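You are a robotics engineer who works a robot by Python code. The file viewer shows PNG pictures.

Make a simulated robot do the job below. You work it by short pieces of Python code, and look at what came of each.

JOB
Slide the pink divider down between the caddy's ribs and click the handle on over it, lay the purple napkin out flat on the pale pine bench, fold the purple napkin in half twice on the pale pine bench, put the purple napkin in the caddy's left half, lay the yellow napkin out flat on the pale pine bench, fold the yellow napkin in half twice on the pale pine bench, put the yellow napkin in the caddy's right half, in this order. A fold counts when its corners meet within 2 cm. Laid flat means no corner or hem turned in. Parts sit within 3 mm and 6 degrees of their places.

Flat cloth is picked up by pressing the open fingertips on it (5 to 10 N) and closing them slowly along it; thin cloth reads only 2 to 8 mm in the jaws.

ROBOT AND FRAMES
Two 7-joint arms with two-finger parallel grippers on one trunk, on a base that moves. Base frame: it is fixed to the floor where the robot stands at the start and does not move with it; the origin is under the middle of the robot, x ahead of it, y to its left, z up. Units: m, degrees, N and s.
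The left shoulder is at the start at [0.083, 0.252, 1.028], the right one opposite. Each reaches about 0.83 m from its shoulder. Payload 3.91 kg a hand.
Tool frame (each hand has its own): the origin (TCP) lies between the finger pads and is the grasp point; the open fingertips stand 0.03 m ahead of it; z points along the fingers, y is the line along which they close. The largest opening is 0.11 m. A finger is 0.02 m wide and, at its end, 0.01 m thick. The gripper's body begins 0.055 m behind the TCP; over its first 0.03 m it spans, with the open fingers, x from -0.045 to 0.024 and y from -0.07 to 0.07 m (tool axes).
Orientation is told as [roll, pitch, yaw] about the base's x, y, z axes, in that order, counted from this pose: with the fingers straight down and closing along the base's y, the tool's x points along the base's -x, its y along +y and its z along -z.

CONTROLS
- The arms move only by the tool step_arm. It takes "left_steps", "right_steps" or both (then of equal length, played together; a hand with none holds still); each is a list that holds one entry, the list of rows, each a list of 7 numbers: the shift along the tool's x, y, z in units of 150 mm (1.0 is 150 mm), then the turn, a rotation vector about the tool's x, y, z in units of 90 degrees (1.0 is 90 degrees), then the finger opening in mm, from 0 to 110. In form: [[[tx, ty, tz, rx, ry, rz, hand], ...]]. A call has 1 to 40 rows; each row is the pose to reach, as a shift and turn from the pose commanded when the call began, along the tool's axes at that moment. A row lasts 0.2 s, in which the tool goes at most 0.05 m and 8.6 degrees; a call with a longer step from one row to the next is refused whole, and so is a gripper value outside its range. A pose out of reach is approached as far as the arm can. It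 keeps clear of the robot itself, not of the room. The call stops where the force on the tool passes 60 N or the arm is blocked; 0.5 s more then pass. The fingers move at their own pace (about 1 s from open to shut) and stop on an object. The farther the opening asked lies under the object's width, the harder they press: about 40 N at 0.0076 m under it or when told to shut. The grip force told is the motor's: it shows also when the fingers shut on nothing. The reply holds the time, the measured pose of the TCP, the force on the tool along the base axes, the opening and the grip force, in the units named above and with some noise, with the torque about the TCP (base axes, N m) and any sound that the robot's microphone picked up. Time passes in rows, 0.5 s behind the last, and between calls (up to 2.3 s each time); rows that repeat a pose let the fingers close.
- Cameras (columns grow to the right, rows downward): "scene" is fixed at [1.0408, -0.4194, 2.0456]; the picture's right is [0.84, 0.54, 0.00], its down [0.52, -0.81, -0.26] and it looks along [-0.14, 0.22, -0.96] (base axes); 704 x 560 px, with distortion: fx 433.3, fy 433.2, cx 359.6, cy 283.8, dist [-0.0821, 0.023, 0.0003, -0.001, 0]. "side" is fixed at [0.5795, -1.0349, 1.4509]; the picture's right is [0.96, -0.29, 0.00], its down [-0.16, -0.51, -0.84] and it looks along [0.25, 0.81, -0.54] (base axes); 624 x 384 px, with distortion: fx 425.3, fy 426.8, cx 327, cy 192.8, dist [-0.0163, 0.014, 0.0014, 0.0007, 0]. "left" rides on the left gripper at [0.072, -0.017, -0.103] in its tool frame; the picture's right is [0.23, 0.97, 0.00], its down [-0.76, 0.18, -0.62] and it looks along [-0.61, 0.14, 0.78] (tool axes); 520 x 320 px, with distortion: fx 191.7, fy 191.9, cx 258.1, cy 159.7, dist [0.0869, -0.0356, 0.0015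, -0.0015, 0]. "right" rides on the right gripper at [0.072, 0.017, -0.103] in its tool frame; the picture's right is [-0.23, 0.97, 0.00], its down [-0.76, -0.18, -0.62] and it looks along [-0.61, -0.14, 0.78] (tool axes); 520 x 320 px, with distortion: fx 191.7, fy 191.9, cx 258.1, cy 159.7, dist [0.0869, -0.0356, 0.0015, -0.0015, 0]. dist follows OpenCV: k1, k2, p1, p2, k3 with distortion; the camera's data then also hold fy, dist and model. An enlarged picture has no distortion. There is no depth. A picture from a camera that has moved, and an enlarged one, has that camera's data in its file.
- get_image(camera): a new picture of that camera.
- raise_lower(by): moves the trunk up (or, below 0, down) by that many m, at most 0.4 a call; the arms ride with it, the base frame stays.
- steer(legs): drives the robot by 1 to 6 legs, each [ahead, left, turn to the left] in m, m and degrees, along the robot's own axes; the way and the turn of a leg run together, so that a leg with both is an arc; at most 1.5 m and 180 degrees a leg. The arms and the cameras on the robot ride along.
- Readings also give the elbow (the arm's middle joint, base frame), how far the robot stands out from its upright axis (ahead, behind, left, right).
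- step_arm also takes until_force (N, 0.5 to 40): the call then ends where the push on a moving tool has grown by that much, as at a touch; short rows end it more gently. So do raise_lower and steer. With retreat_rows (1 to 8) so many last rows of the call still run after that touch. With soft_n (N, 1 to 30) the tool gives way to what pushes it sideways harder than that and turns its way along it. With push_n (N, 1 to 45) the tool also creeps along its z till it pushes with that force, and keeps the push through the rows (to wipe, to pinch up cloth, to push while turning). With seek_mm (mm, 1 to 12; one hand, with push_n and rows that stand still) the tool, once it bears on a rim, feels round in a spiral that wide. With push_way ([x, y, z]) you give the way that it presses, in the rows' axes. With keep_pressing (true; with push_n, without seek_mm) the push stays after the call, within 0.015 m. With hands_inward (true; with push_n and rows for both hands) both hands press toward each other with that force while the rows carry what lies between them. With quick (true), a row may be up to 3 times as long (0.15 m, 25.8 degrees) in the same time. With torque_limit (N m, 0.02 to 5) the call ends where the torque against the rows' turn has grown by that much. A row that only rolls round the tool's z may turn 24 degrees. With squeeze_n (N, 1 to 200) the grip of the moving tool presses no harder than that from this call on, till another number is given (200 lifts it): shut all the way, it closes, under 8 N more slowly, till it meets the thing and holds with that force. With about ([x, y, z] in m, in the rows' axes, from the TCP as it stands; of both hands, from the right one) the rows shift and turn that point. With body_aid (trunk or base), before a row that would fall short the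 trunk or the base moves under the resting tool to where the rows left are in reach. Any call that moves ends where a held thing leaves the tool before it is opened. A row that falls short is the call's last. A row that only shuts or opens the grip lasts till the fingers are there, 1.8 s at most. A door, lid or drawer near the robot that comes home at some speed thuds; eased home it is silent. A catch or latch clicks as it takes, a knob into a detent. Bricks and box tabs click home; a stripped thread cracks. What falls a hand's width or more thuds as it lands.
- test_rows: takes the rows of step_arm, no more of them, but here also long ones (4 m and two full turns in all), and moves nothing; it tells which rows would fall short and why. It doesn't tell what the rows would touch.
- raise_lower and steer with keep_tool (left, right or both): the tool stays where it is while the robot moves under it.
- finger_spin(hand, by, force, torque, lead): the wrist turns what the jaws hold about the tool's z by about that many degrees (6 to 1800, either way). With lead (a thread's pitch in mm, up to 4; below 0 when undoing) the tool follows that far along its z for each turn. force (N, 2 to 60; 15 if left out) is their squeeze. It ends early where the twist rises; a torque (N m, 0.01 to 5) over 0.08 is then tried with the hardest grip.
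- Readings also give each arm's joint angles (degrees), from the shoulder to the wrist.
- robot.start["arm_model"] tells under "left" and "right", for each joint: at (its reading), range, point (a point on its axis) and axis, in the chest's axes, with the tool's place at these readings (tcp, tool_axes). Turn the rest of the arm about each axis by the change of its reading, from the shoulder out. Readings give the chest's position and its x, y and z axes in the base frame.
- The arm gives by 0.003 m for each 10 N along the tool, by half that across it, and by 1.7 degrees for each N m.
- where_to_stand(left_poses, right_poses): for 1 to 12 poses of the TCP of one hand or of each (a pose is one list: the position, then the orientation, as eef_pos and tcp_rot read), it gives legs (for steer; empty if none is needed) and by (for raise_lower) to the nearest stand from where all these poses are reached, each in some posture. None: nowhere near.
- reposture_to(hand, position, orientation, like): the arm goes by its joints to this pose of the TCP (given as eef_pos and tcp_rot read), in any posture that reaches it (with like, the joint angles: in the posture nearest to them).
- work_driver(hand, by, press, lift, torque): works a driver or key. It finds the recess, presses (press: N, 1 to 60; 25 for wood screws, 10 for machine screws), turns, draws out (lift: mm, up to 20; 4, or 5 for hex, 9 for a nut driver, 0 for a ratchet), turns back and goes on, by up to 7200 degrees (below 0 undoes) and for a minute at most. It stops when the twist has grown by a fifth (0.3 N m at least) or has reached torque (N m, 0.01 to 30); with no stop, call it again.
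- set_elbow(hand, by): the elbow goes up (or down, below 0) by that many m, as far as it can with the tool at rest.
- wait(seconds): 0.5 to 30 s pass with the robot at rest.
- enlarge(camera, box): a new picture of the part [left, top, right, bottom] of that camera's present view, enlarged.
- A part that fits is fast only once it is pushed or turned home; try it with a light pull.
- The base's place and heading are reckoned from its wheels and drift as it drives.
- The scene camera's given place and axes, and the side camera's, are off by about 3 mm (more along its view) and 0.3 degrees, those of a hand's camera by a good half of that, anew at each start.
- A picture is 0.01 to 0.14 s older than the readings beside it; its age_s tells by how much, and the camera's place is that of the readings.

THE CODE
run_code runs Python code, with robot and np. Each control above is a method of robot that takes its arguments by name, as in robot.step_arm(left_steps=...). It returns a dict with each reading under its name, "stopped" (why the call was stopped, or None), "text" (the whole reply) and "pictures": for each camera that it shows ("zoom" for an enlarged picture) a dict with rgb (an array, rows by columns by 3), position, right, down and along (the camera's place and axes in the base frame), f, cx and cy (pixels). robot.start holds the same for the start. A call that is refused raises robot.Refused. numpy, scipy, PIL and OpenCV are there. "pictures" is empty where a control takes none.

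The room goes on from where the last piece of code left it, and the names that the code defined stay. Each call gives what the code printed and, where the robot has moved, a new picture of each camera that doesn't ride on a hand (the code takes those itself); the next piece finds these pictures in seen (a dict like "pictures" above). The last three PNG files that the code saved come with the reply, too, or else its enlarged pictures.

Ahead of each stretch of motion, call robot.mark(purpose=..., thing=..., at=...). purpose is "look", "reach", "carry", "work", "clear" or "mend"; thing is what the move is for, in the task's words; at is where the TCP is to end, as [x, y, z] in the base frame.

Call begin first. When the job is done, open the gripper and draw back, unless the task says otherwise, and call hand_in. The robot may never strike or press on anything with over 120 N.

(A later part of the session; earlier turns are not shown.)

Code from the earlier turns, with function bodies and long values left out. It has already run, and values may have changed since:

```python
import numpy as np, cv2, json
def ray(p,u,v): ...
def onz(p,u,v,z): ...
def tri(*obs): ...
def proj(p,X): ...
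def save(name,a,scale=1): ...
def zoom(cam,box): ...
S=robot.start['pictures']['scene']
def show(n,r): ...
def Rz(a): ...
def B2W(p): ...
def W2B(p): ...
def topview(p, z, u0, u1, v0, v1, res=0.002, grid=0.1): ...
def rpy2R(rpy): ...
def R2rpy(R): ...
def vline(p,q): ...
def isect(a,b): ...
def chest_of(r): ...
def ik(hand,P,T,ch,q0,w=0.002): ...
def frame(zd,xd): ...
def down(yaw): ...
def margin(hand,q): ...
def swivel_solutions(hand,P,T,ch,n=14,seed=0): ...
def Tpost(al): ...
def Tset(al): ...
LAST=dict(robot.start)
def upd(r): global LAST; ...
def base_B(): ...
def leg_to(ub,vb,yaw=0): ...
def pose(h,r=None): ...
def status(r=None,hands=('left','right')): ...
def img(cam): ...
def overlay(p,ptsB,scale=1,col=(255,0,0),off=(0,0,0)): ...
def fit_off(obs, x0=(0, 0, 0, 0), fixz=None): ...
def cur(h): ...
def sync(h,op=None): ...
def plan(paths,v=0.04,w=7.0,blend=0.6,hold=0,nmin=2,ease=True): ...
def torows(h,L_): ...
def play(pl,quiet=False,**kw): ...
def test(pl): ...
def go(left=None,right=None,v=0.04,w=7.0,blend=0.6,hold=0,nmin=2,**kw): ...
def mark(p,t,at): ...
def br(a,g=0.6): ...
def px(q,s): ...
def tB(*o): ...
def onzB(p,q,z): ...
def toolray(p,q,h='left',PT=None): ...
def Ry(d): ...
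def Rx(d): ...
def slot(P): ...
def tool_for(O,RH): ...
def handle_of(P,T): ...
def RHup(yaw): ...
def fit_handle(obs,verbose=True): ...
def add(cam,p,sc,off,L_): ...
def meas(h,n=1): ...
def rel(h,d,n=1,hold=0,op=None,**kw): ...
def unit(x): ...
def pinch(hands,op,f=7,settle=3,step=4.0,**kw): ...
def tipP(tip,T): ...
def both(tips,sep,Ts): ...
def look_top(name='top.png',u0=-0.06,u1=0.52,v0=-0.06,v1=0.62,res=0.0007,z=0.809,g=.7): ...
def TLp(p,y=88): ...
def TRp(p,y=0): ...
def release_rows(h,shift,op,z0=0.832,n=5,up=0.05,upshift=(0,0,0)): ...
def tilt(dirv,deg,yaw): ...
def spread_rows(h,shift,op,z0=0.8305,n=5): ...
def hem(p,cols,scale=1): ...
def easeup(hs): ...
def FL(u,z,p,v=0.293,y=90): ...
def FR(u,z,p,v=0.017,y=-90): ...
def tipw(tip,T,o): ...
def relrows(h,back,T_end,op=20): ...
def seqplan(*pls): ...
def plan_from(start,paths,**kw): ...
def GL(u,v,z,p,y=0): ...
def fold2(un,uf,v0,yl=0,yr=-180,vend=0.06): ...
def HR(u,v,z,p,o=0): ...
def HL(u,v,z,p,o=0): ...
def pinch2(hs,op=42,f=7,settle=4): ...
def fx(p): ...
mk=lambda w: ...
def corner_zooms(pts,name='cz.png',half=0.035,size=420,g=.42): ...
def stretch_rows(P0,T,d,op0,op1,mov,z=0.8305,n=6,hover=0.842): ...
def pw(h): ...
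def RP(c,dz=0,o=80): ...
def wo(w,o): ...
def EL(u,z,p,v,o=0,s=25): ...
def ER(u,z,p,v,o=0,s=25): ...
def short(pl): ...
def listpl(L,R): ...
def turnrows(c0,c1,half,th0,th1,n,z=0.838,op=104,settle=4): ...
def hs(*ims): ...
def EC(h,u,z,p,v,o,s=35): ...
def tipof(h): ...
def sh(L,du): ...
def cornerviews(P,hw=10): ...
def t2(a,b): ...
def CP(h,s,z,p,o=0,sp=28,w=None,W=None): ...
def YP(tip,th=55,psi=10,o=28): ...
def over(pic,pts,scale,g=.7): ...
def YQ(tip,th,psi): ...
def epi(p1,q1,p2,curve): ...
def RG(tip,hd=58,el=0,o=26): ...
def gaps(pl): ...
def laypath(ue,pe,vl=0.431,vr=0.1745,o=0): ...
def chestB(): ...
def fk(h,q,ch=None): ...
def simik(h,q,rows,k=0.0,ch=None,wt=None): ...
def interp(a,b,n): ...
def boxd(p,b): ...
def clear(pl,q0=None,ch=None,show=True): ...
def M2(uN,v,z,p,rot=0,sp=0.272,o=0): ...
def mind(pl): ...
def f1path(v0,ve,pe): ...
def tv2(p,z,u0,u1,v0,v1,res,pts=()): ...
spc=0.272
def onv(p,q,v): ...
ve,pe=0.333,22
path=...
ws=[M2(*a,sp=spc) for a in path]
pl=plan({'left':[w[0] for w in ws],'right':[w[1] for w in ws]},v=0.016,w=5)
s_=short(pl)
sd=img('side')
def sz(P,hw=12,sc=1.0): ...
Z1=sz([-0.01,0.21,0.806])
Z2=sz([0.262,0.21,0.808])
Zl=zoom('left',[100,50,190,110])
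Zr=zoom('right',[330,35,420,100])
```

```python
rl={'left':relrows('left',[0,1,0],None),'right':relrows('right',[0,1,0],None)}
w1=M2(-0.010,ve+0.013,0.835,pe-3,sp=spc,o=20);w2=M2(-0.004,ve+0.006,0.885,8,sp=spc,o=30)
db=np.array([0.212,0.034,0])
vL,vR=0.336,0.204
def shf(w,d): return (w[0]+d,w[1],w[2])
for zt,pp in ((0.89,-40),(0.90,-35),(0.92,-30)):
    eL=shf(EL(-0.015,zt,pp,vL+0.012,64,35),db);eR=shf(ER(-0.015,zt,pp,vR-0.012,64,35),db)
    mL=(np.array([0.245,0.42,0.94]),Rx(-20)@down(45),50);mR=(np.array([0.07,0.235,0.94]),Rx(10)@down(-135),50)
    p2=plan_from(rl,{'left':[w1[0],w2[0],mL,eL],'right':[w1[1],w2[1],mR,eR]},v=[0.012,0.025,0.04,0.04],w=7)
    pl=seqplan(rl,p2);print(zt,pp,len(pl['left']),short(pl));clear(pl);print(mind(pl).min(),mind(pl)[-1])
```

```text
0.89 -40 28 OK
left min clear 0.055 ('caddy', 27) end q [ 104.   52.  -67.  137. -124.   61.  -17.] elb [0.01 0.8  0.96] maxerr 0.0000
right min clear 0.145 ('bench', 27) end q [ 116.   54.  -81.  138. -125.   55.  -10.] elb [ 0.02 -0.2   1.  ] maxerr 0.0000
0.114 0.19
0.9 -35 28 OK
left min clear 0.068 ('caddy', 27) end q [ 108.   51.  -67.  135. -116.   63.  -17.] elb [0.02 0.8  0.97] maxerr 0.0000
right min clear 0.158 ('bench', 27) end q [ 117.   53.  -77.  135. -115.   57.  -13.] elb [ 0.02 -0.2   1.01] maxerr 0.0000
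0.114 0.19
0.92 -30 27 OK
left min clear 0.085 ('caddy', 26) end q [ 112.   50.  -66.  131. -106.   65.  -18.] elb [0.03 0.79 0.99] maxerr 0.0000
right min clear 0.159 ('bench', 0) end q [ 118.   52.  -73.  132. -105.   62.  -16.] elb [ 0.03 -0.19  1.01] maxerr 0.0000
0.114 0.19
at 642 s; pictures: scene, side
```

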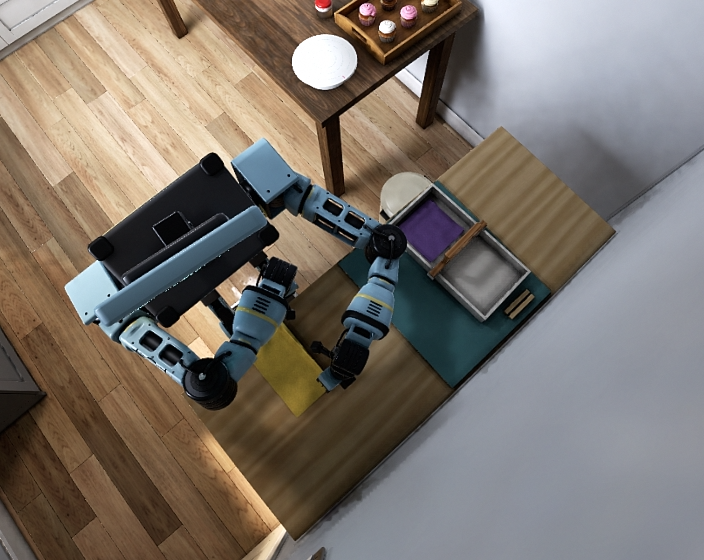

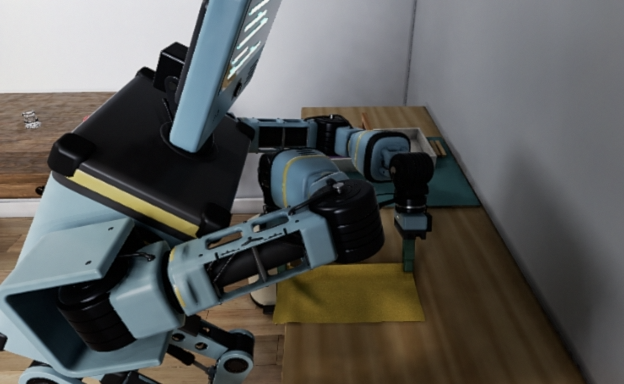

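```python
p2=plan_from(rl,{'left':[w1[0],w2[0]],'right':[w1[1],w2[1]]},v=[0.012,0.025],w=7)
pl=seqplan(rl,p2);print(short(pl))
mark('clear','yellow napkin',w2[0][0])
play(pl)
L=img('left');R=img('right');save('c.png',hs(L['rgb'],R['rgb']),1.5)
sd=img('side')
Z1=sz([-0.01,0.21,0.806]);Z2=sz([0.262,0.21,0.808]);Z3=sz([-0.005,0.33,0.81]);Z4=sz([0.262,0.33,0.81]);save('a.png',np.vstack([hs(Z3['rgb'],Z4['rgb'])[:,:1240],hs(Z1['rgb'],Z2['rgb'])[:,:1240]]),1.2)
look_top(name='b.png',u0=-0.07,u1=0.33,v0=0.10,v1=0.45,res=0.0005)
```

```text
OK
left [0.269  0.3432 0.9114] [-8.1  0.2  0. ] F [ 0.2  0.6 -0.9] M [ 0.   -0.01  0.01] open 0.0299 grip 0.1 q [ 124.   18.  -77.   84.  -88.   96. -114.] elb [0.12 0.63 1.03]
right [-0.0038  0.3461  0.9153] [  8.   -0.2 179.8] F [ 0.3  0.3 -0.2] M [-0.02 -0.01 -0.02] open 0.0297 grip 0.1 q [140.  -1. -87. 117. -71.  92. 118.] elb [0.12 0.09 1.12]
stopped None base [-0.288  0.305  0.337] chest [-0.22   0.303  1.038] t 644.7
["left joints allow a turn about the tool's z of: [50.0, -280.0]", "right joints allow a turn about the tool's z of: [70.0, -150.0]", 'stops so far: 1']
at 645 s; pictures: scene, side, c.png, a.png, b.png
```

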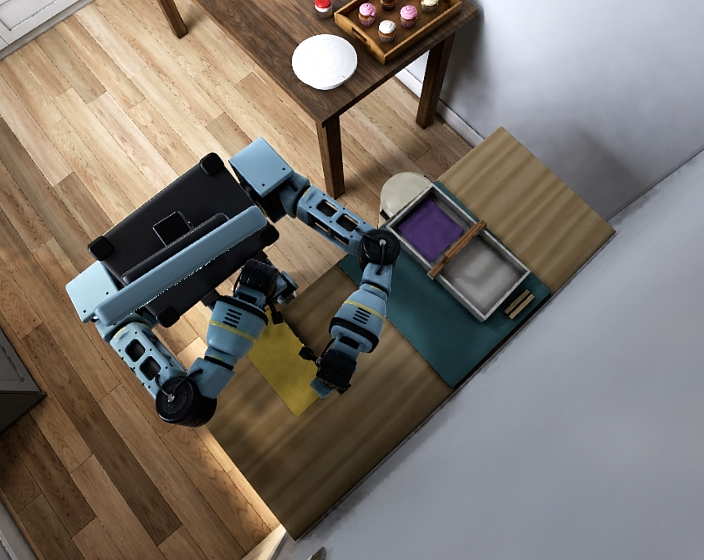

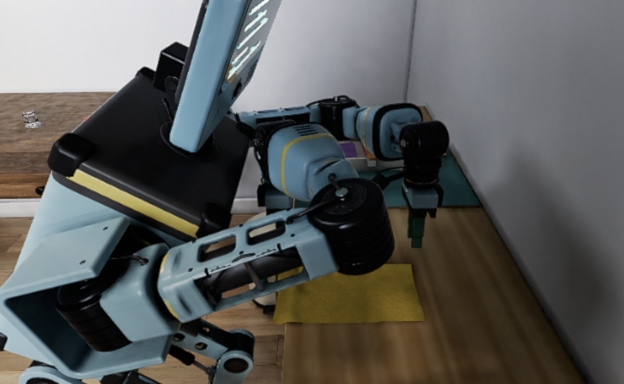

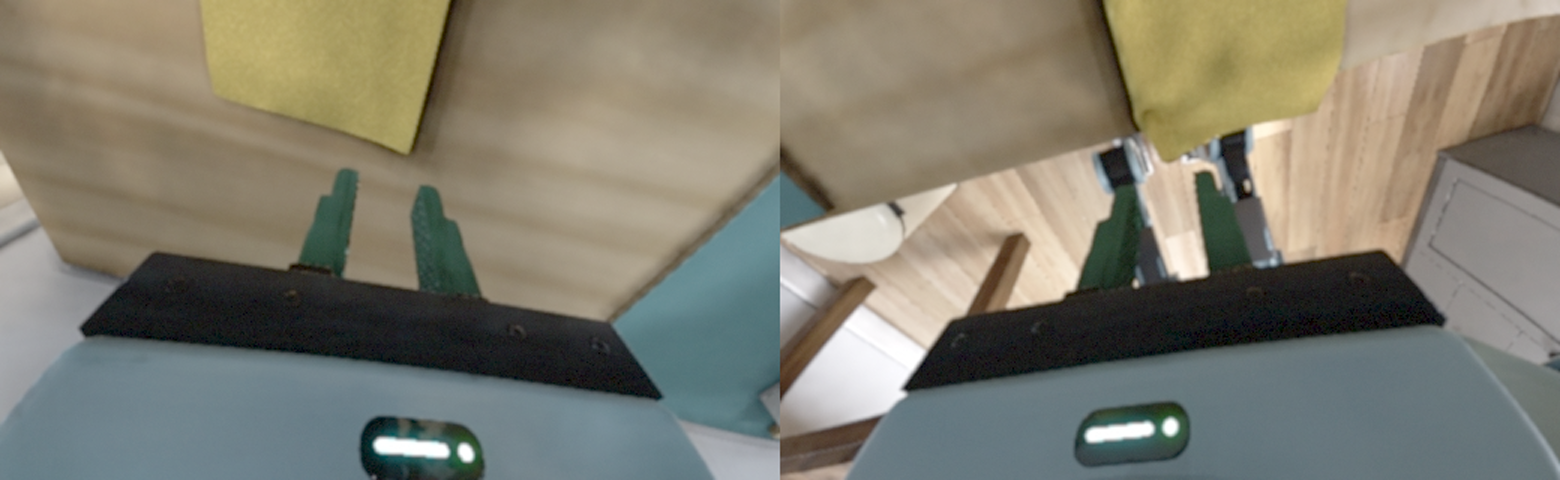

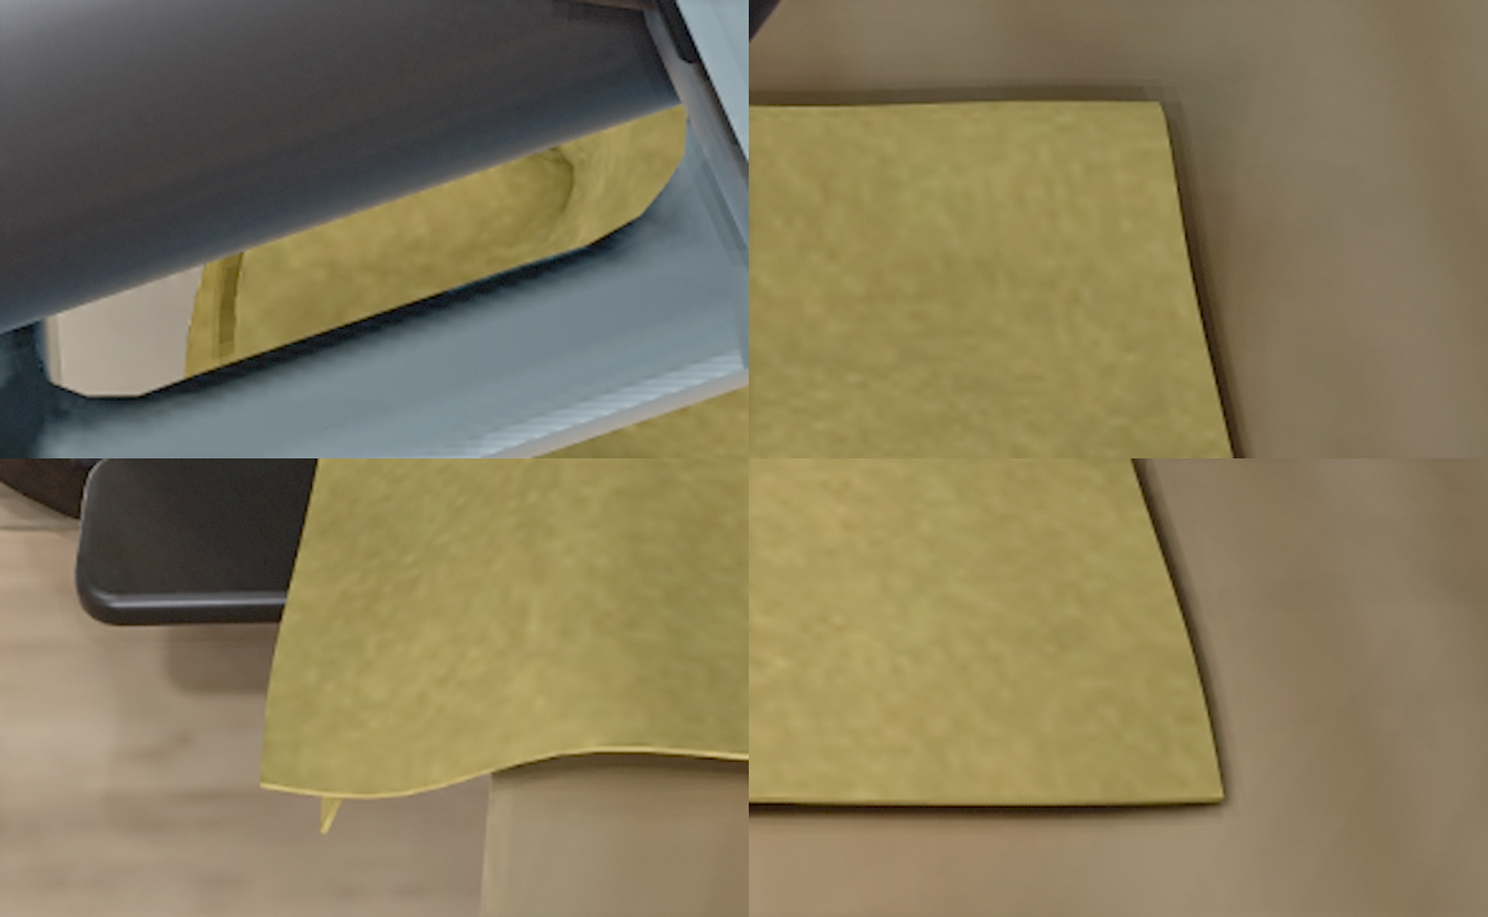

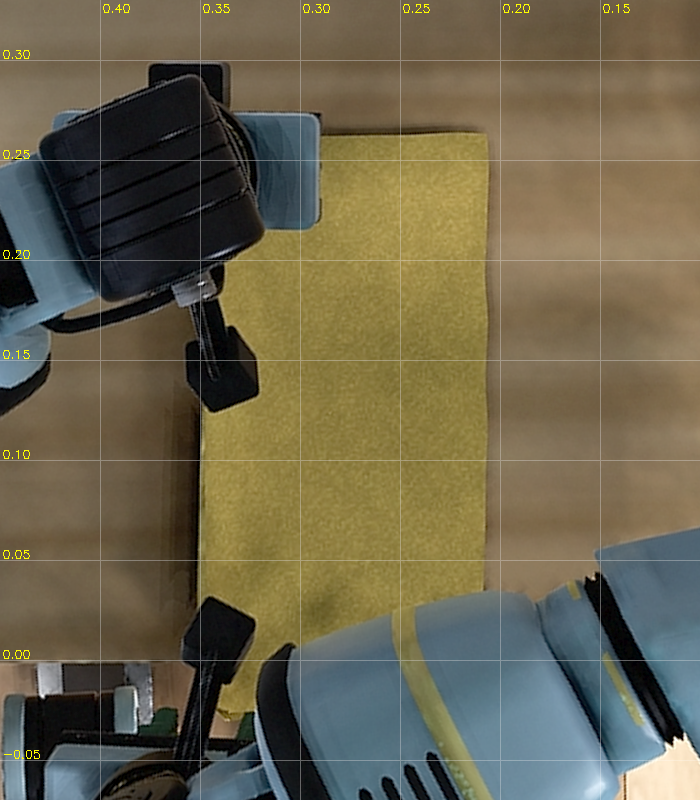

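```python
vL,vR=0.341,0.204
db=np.array([0.212,0.032,0])
eL=shf(EL(-0.018,0.895,-37,vL+0.010,64,35),db);eR=shf(ER(-0.018,0.895,-37,vR-0.010,64,35),db)
pl=plan({'left':[mL,eL],'right':[mR,eR]},v=0.04,w=7)
print(short(pl));clear(pl)
mark('reach','yellow napkin',EL(-0.018,0.895,-37,vL+0.010,64,35)[0])
play(pl,quiet=True)
print(LAST['stopped'])
if not LAST['stopped']:
    r=upd(robot.steer(legs=[leg_to(-0.50,0.273,0.0)]));sync('left');sync('right');status()
    L=img('left');R=img('right');save('c.png',hs(L['rgb'],R['rgb']),1.5)
    look_top(name='b.png',u0=-0.07,u1=0.33,v0=0.10,v1=0.45,res=0.0005)
```

```text
OK
left min clear 0.061 ('caddy', 19) end q [ 106.   52.  -67.  136. -119.   63.  -17.] elb [0.01 0.8  0.97] maxerr 0.0000
right min clear 0.152 ('bench', 19) end q [ 117.   54.  -79.  137. -120.   57.  -12.] elb [ 0.02 -0.2   1.  ] maxerr 0.0000
None
left [-0.0337  0.3622  0.9106] [-42.7  27.4  66. ] F [-0.2  0.7 -0.3] M [0.01 0.02 0.02] open 0.0636 grip 0.2 q [ 106.   52.  -67.  136. -119.   62.  -17.] elb [-0.19  0.77  0.96]
right [-0.0371  0.169   0.9138] [ 42.5  27.5 -68.6] F [-0.2  0.2  0.1] M [ 0.02 -0.03 -0.01] open 0.064 grip 0.0 q [ 118.   54.  -80.  137. -120.   56.  -10.] elb [-0.2  -0.23  1.01]
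stopped None base [-0.501  0.271 -0.563] chest [-0.433  0.271  1.036] t 651.1
at 651 s; pictures: scene, side, c.png, b.png
```

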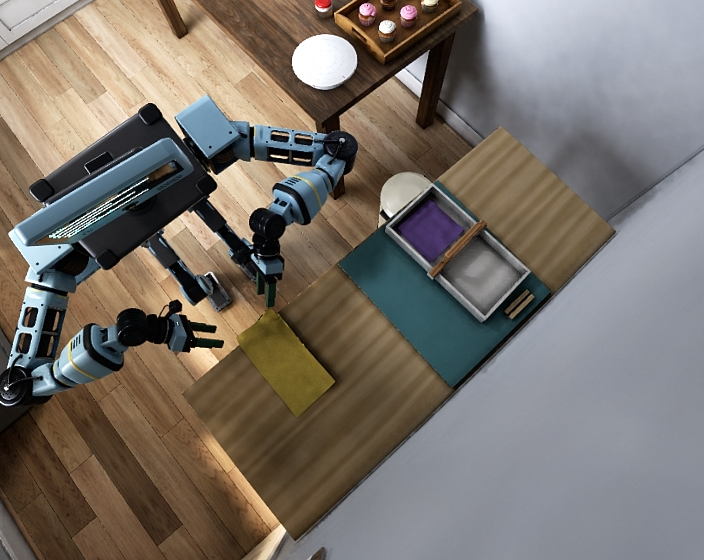

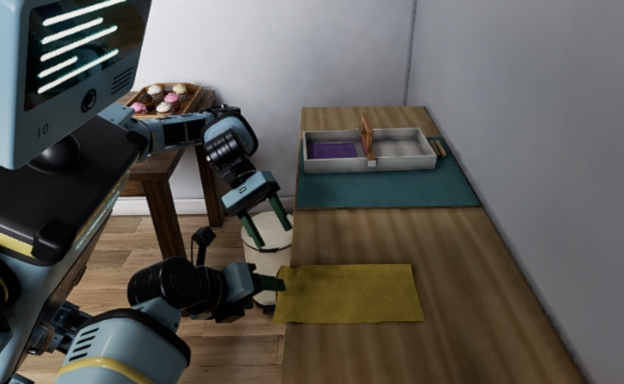

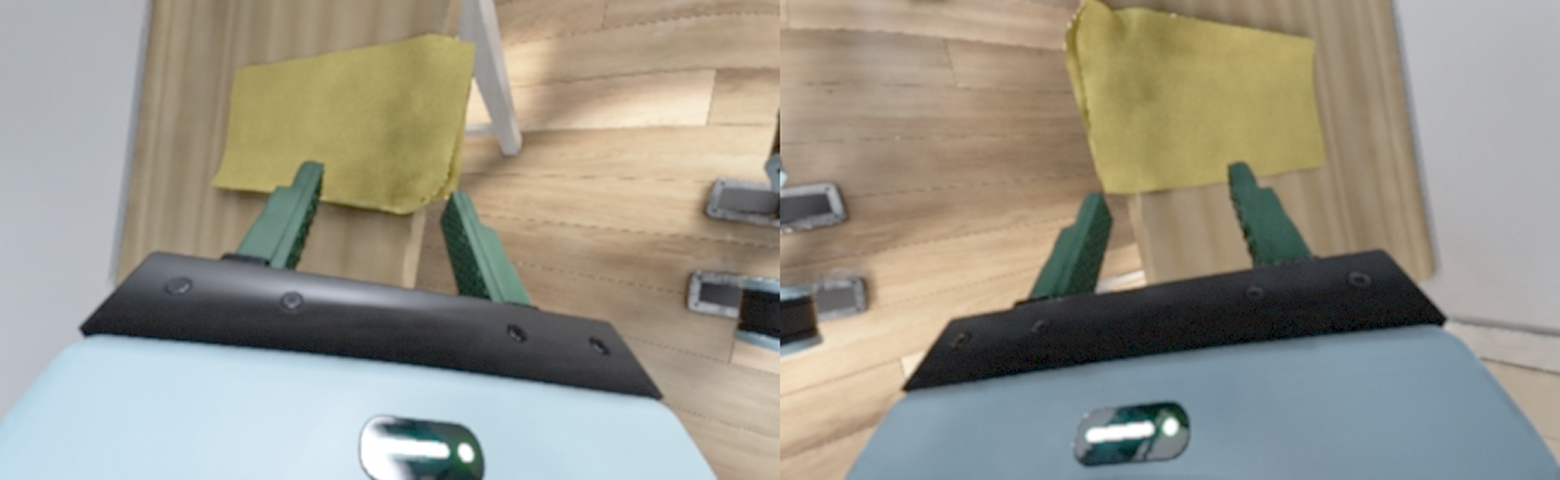

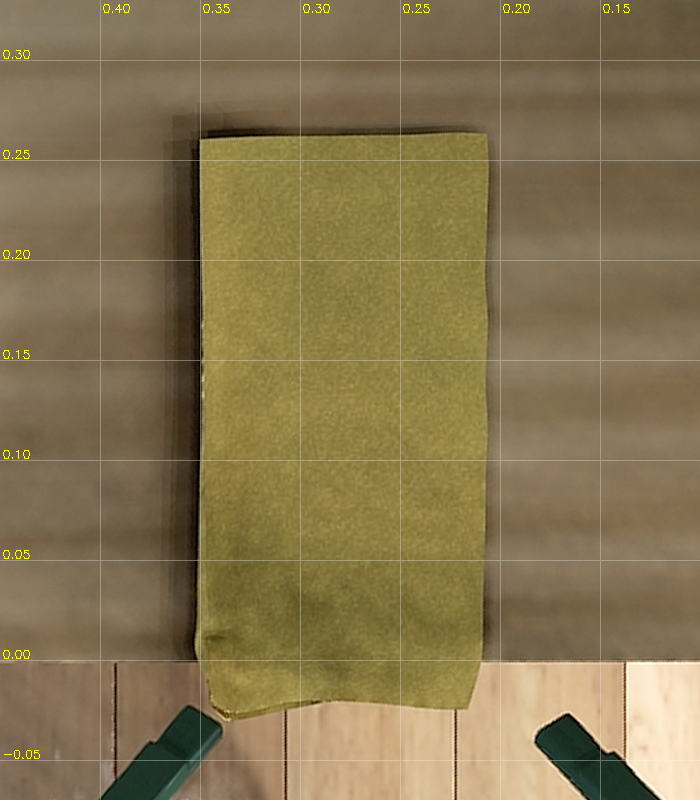

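```python
Zl=zoom('left',[230,10,340,155]);Zr=zoom('right',[165,0,265,140])
save('a.png',br(Zl['rgb'],.6),2.4);save('b.png',br(Zr['rgb'],.6),2.4)
sd=img('side');Z3=sz([-0.005,0.33,0.81],16)
c=proj(S,[B2W([-0.005,0.335,0.81])])[0];Zs=zoom('scene',[c[0]-15,c[1]-12,c[0]+15,c[1]+12])
save('c.png',np.hstack([br(Z3['rgb'],.5),cv2.resize(br(Zs['rgb'],.45),(478,Z3['rgb'].shape[0]))]),1.4)
```

```text
at 651 s; pictures: a.png, b.png, c.png
```

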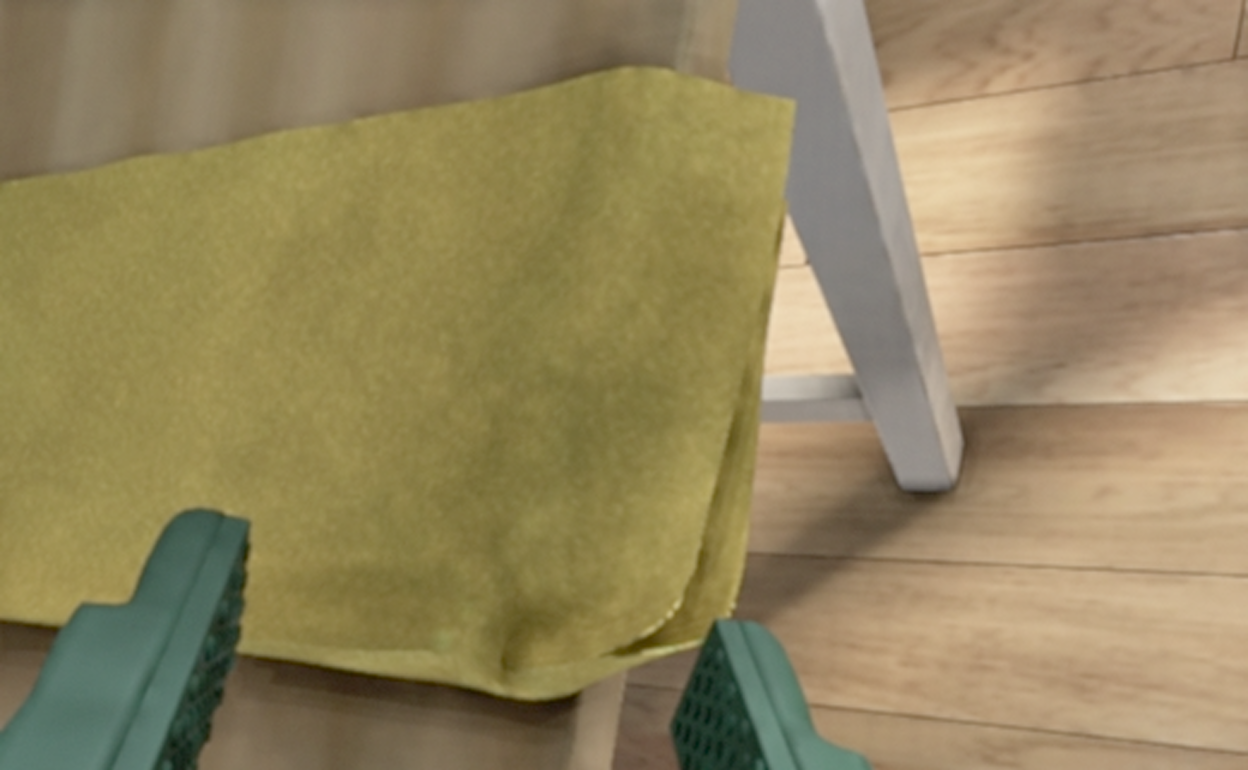

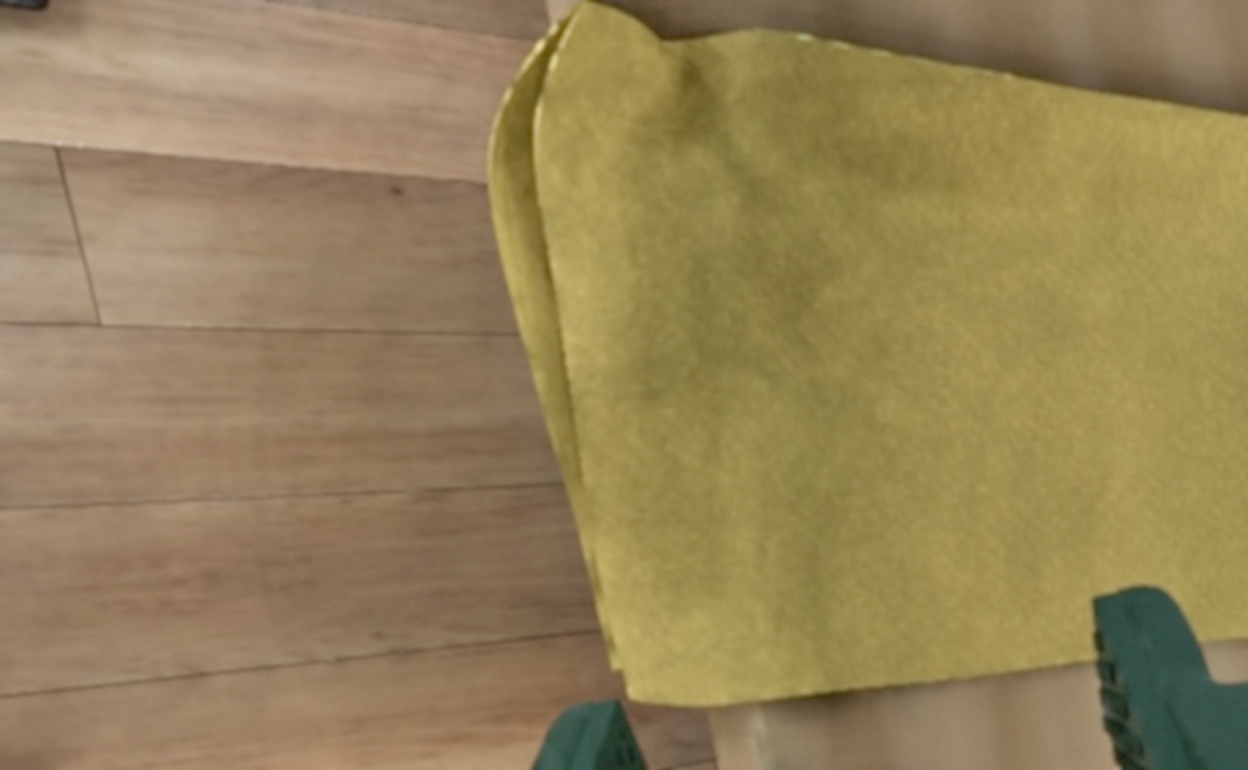

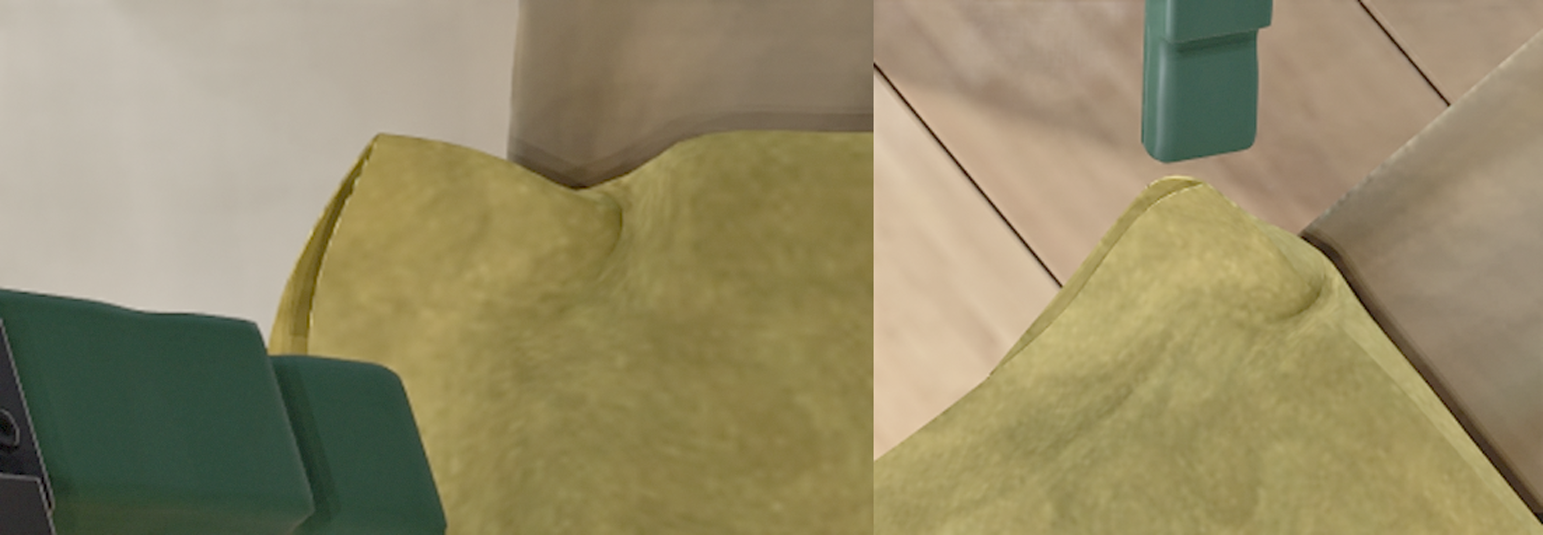

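```python
print('crease tip',tB((Zr,*px((585,3),2.4)),(Zl,*px((617,652),2.4))),'side+right',tB((Zr,*px((585,3),2.4)),(Z3,*px((378,133),1.4))))
print('open top tip',tB((Zr,*px((629,697),2.4)),(Zl,*px((796,102),2.4))))
print('open top tip r+side',tB((Zr,*px((629,697),2.4)),(Z1,*px((261,786-458),1.2))))
print('open low tip r+side',tB((Zr,*px((610,668),2.4)),(Z1,*px((324,833-458),1.2))))
print('edge L',[np.round(onzB(Zl,px(q,2.4),0.801),4) for q in ((583,700),(574,765),(684,10),(677,60))])
print('edge R',[np.round(onzB(Zr,px(q,2.4),0.801),4) for q in ((758,715),(765,765))])
# lower hem at the crease side
low=[px(q,2.4) for q in [(617,652),(660,650),(700,642),(735,610),(745,540),(755,440),(765,350),(780,230)]]
for q in [(530,55),(500,110),(490,170),(505,290),(540,420),(575,530)]: print(q,epi(Zr,px(q,2.4),Zl,low))
top=[px(q,2.4) for q in [(617,652),(650,632),(678,603),(697,550),(720,440),(745,350),(780,220)]]
for q in [(550,65),(535,140),(550,270),(570,400),(590,530)]: print('top',q,epi(Zr,px(q,2.4),Zl,top))
save('a.png',np.hstack([tv2(L,0.807,-0.05,0.30,0.17,0.38,0.0004),tv2(R,0.807,-0.05,0.30,0.17,0.38,0.0004)]))
```

```text
crease tip (array([-0.0103,  0.3365,  0.82  ]), [1.9, 1.9]) side+right (array([-0.0129,  0.3285,  0.833 ]), [1.7, 1.7])
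open top tip (array([-0.0198,  0.2082,  0.7905]), [0.6, 0.6])
open top tip r+side (array([-0.0232,  0.2067,  0.7962]), [1.0, 1.0])
open low tip r+side (array([-0.0189,  0.2173,  0.7757]), [0.7, 0.7])
edge L [array([0.0018, 0.3458, 0.801 ]), array([0.0012, 0.3607, 0.801 ]), array([0.0066, 0.1904, 0.801 ]), array([0.0062, 0.2016, 0.801 ])]
edge R [array([0.0041, 0.1987, 0.801 ]), array([0.0032, 0.1876, 0.801 ])]
(530, 55) (array([-0.0172,  0.3338,  0.8086]), 0.0, (275, 271))
(500, 110) (array([-0.022 ,  0.3295,  0.7978]), 0.0, (292, 267))
(490, 170) (array([-0.0242,  0.3223,  0.7893]), 0.0, (303, 257))
(505, 290) (array([-0.0161,  0.3147,  0.7563]), 0.5, (306, 254))
(540, 420) (array([0.0017, 0.3057, 0.7022]), 0.0, (305, 255))
(575, 530) (array([0.0295, 0.2971, 0.6261]), 0.0, (300, 260))
top (550, 65) (array([-0.0142,  0.331 ,  0.8104]), 0.0, (269, 264))
top (535, 140) (array([-0.0188,  0.3191,  0.8052]), 0.0, (285, 244))
top (550, 270) (array([-0.0271,  0.2845,  0.8203]), 0.0, (305, 164))
top (570, 400) (array([-0.0265,  0.2631,  0.8133]), 0.0, (315, 126))
top (590, 530) (array([-0.0239,  0.2416,  0.801 ]), 0.2, (324, 95))
at 651 s; pictures: a.png
```

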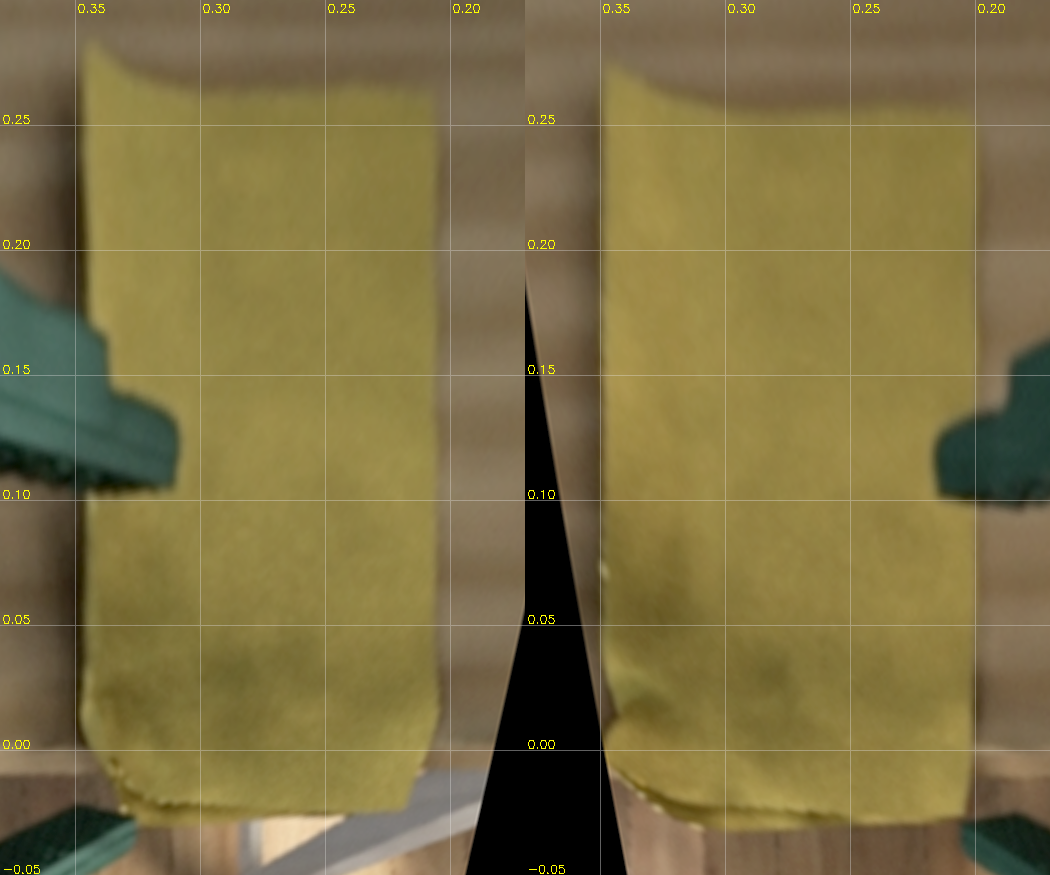

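```python
v0L,v0R=0.309,0.214
sc_=[(-0.043,0.835,-48),(-0.040,0.800,-55),(-0.035,0.770,-60),(-0.020,0.763,-60),(-0.003,0.768,-60)]
pl=plan({'left':[EC('left',u,z+(0.012 if i>=2 else 0),p,v0L+(0.012,0.005,0,0,0)[i],64) for i,(u,z,p) in enumerate(sc_[:4])]+[EC('left',-0.007,0.780,-60,v0L,64)],
         'right':[EC('right',u,z,p,v0R-(0.01,0.003,0,0,0)[i],64) for i,(u,z,p) in enumerate(sc_)]},v=[0.022,0.016,0.014,0.008,0.008],w=5,blend=0.4)
print(len(pl['left']),short(pl));clear(pl)
for h in pl: print(h,np.round([ (P+0.03*T[:,2]-0.01*T[:,0]+T[:,1]*(1 if h=='left' else -1)*o/2000) for P,T,o in pl[h]],3)[:, [0,2]].tolist())
print('gap',mind(pl).min())
```

```text
14 OK
left min clear 0.126 ('bench', 13) end q [  42.    9.  -26.  134. -162.   70.  -73.] elb [-0.34  0.56  0.7 ] maxerr 0.0000
right min clear 0.116 ('bench', 13) end q [  53.   30.  -40.  133. -161.   59.  -51.] elb [-0.3  -0.13  0.75] maxerr 0.0000
left [[-0.041, 0.864], [-0.042, 0.854], [-0.043, 0.841], [-0.042, 0.827], [-0.041, 0.813], [-0.04, 0.8], [-0.038, 0.792], [-0.035, 0.785], [-0.03, 0.78], [-0.024, 0.777], [-0.018, 0.776], [-0.012, 0.778], [-0.008, 0.779], [-0.007, 0.78]]
right [[-0.044, 0.867], [-0.044, 0.856], [-0.043, 0.841], [-0.042, 0.827], [-0.041, 0.813], [-0.04, 0.799], [-0.038, 0.787], [-0.035, 0.775], [-0.03, 0.768], [-0.024, 0.765], [-0.017, 0.764], [-0.01, 0.766], [-0.005, 0.767], [-0.003, 0.768]]
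gap 0.114
at 651 s; pictures: scene, side
```

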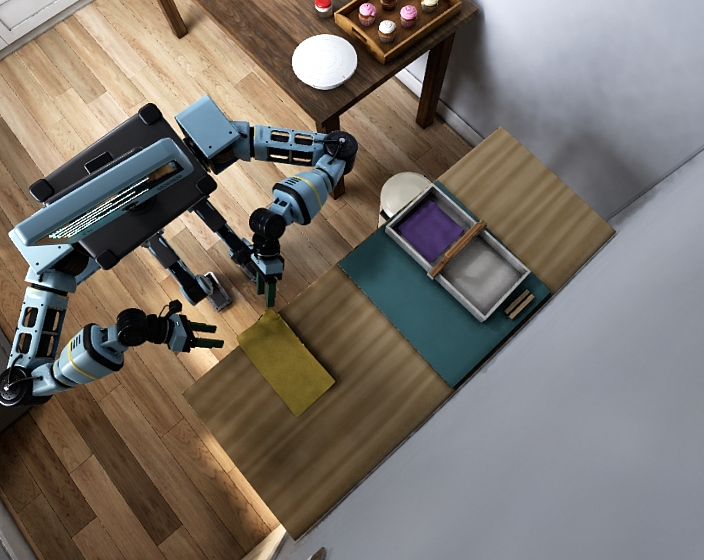

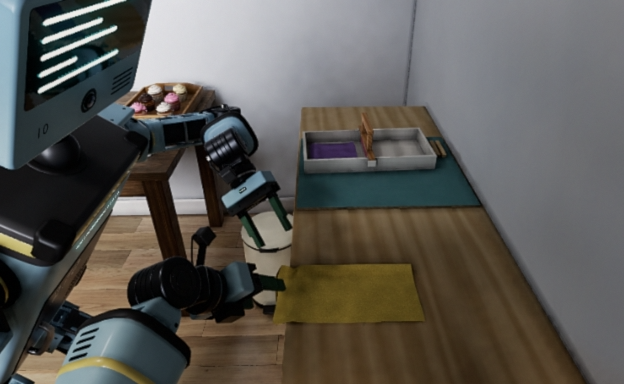

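```python
pl=plan({'left':[EC('left',u,z+(0.006 if i>=2 else 0),p,v0L+(0.012,0.005,0,0,0)[i],64) for i,(u,z,p) in enumerate(sc_[:4])]+[EC('left',-0.005,0.775,-60,v0L,64)],
         'right':[EC('right',u,z,p,v0R-(0.01,0.003,0,0,0)[i],64) for i,(u,z,p) in enumerate(sc_)]},v=[0.022,0.016,0.014,0.008,0.008],w=5,blend=0.4)
s_=short(pl);print(s_)
mark('reach','yellow napkin',pl['left'][-1][0])
if s_=='OK': play(pl)
L=img('left');R=img('right')
save('c.png',hs(zoom('left',[170,50,370,175])['rgb'],zoom('right',[150,50,350,175])['rgb']),1.5)
look_top(name='b.png',u0=-0.07,u1=0.10,v0=0.16,v1=0.39,res=0.00025)
sd=img('side');save('a.png',br(sz([-0.005,0.26,0.80],30)['rgb'],.5),1.6)
```

```text
OK
left [-0.0152  0.3166  0.8176] [-64.5  16.6  58.5] F [0.1 0.2 0.4] M [-0.01 -0.02  0.  ] open 0.0636 grip 0.0 q [  42.    9.  -25.  133. -161.   70.  -74.] elb [-0.35  0.56  0.7 ]
right [-0.0139  0.2067  0.8113] [ 64.6  16.6 -58.8] F [ 0.4  0.5 -0.1] M [0.   0.03 0.01] open 0.064 grip 0.0 q [  52.   28.  -38.  132. -161.   59.  -53.] elb [-0.31 -0.12  0.75]
stopped None base [-0.501  0.271 -0.563] chest [-0.433  0.271  1.036] t 654.6
["left joints allow a turn about the tool's z of: [120.0, -40.0]", "right joints allow a turn about the tool's z of: [100.0, -130.0]", 'stops so far: 1']
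at 655 s; pictures: scene, side, c.png, b.png, a.png
```

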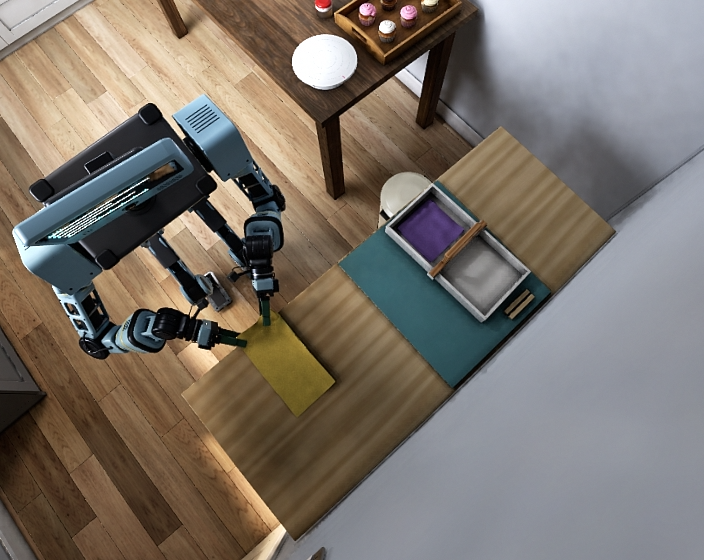

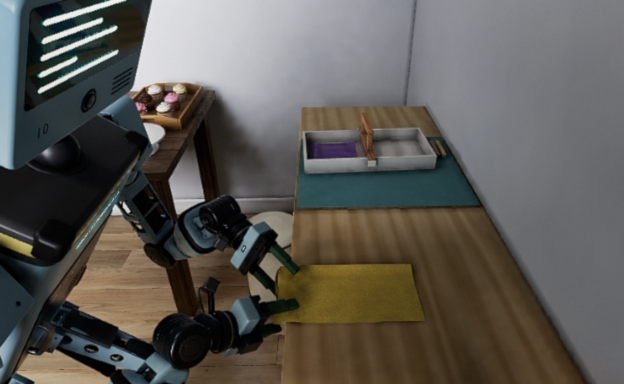

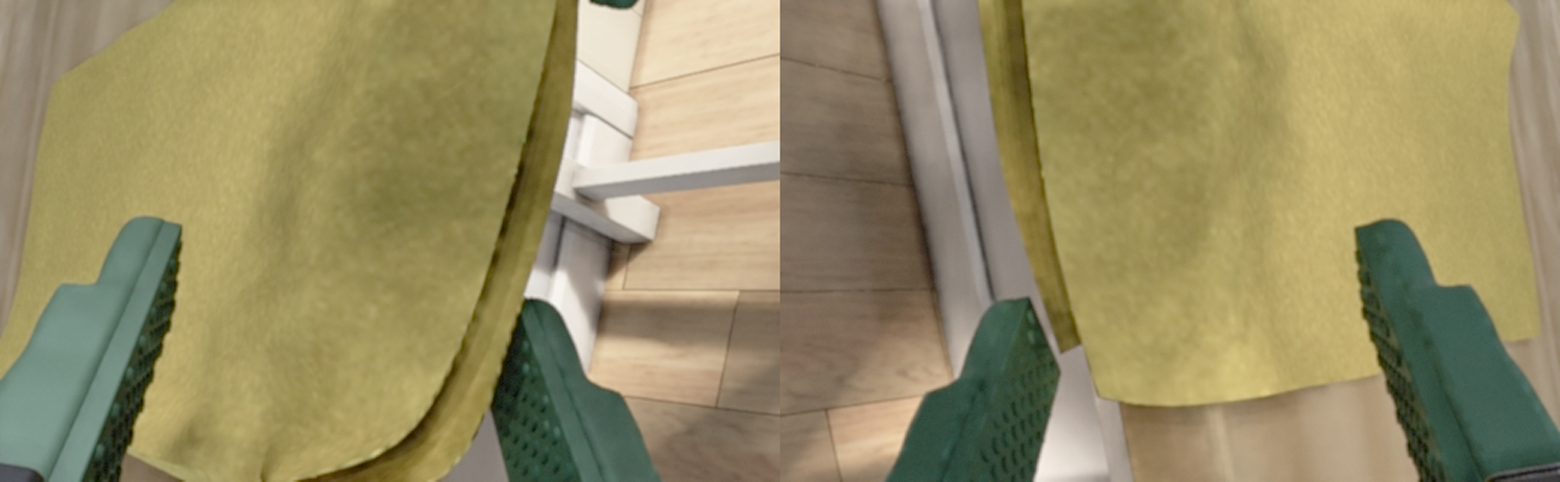

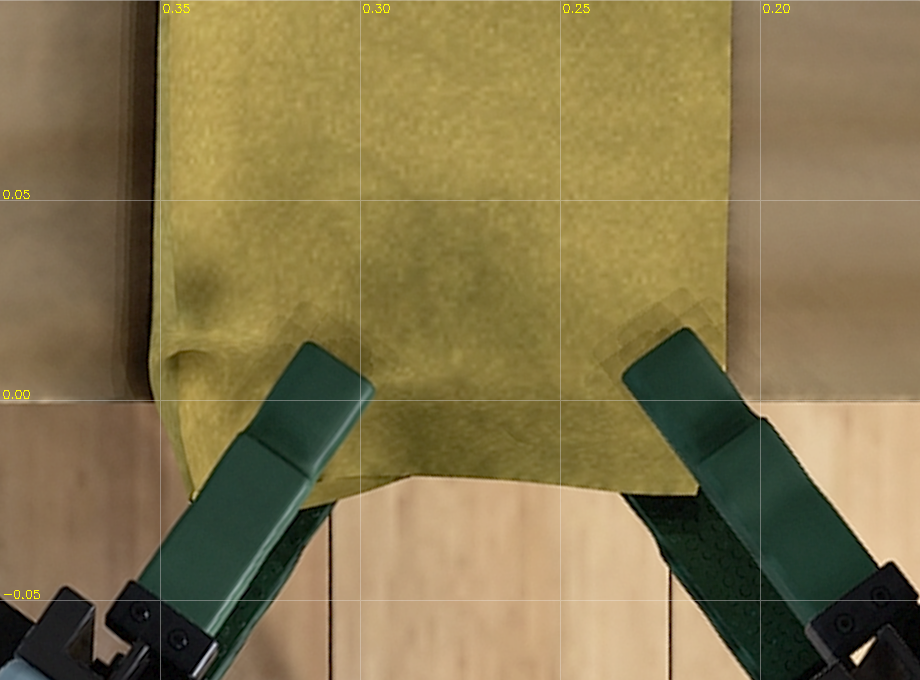

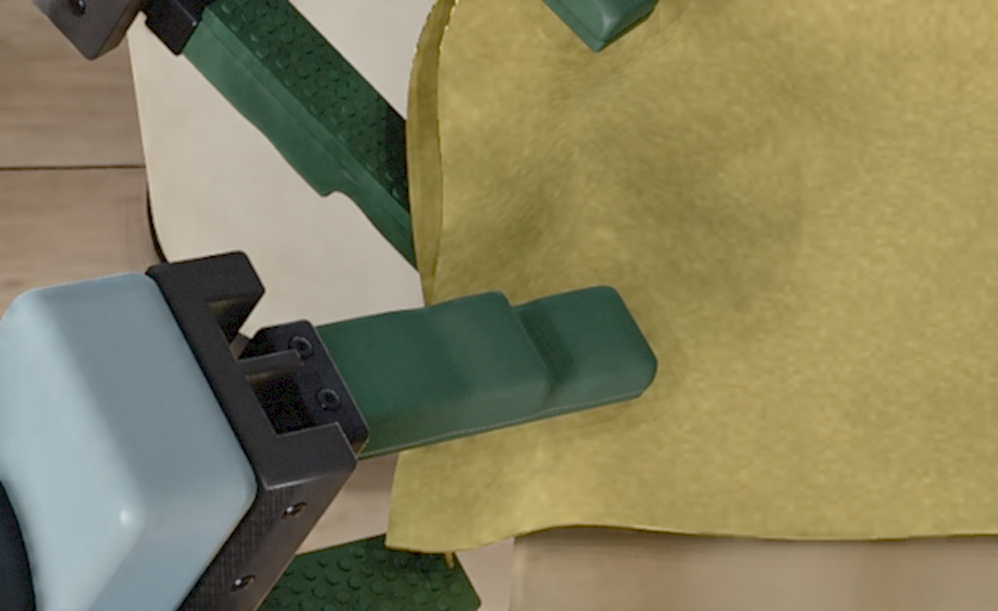

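```python
aR=[(-0.005,0.776,56),(-0.008,0.782,50),(-0.012,0.788,44),(-0.015,0.794,38),(-0.014,0.799,32),(-0.009,0.801,26),(-0.003,0.802,18)]
aL=[(-0.006,0.781,56),(-0.008,0.786,50),(-0.010,0.790,44),(-0.011,0.794,38),(-0.010,0.798,32),(-0.007,0.800,26),(-0.003,0.801,18)]
pl={'left':[EC('left',u,z,-60,v0L,o) for u,z,o in aL],'right':[EC('right',u,z,-60,v0R,o) for u,z,o in aR]}
s_=short(pl);print(s_)
if s_=='OK': play(pl)
def views():
    global L,R,sd
    L=img('left');R=img('right');sd=img('side')
    save('c.png',hs(zoom('left',[170,70,370,195])['rgb'],zoom('right',[150,70,350,195])['rgb']),1.5)
    look_top(name='b.png',u0=-0.07,u1=0.10,v0=0.16,v1=0.39,res=0.00025)
    save('a.png',br(sz([-0.005,0.27,0.805],30)['rgb'],.5),1.6)
views()
```

```text
OK
left [-0.0242  0.3194  0.8235] [-64.5  16.7  58.5] F [ 0.1 -0.2 -0.4] M [0.02 0.01 0.  ] open 0.0175 grip 0.0 q [  41.    9.  -25.  136. -162.   71.  -73.] elb [-0.35  0.56  0.7 ]
right [-0.0233  0.2059  0.825 ] [ 64.8  16.7 -58.8] F [-0.8  0.4 -0.2] M [-0.02  0.   -0.01] open 0.018 grip 0.0 q [  52.   28.  -38.  135. -161.   63.  -52.] elb [-0.31 -0.12  0.74]
stopped None base [-0.501  0.271 -0.563] chest [-0.433  0.271  1.036] t 656.3
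["left joints allow a turn about the tool's z of: [120.0, -40.0]", "right joints allow a turn about the tool's z of: [100.0, -130.0]", 'stops so far: 1']
at 656 s; pictures: scene, side, c.png, b.png, a.png
```

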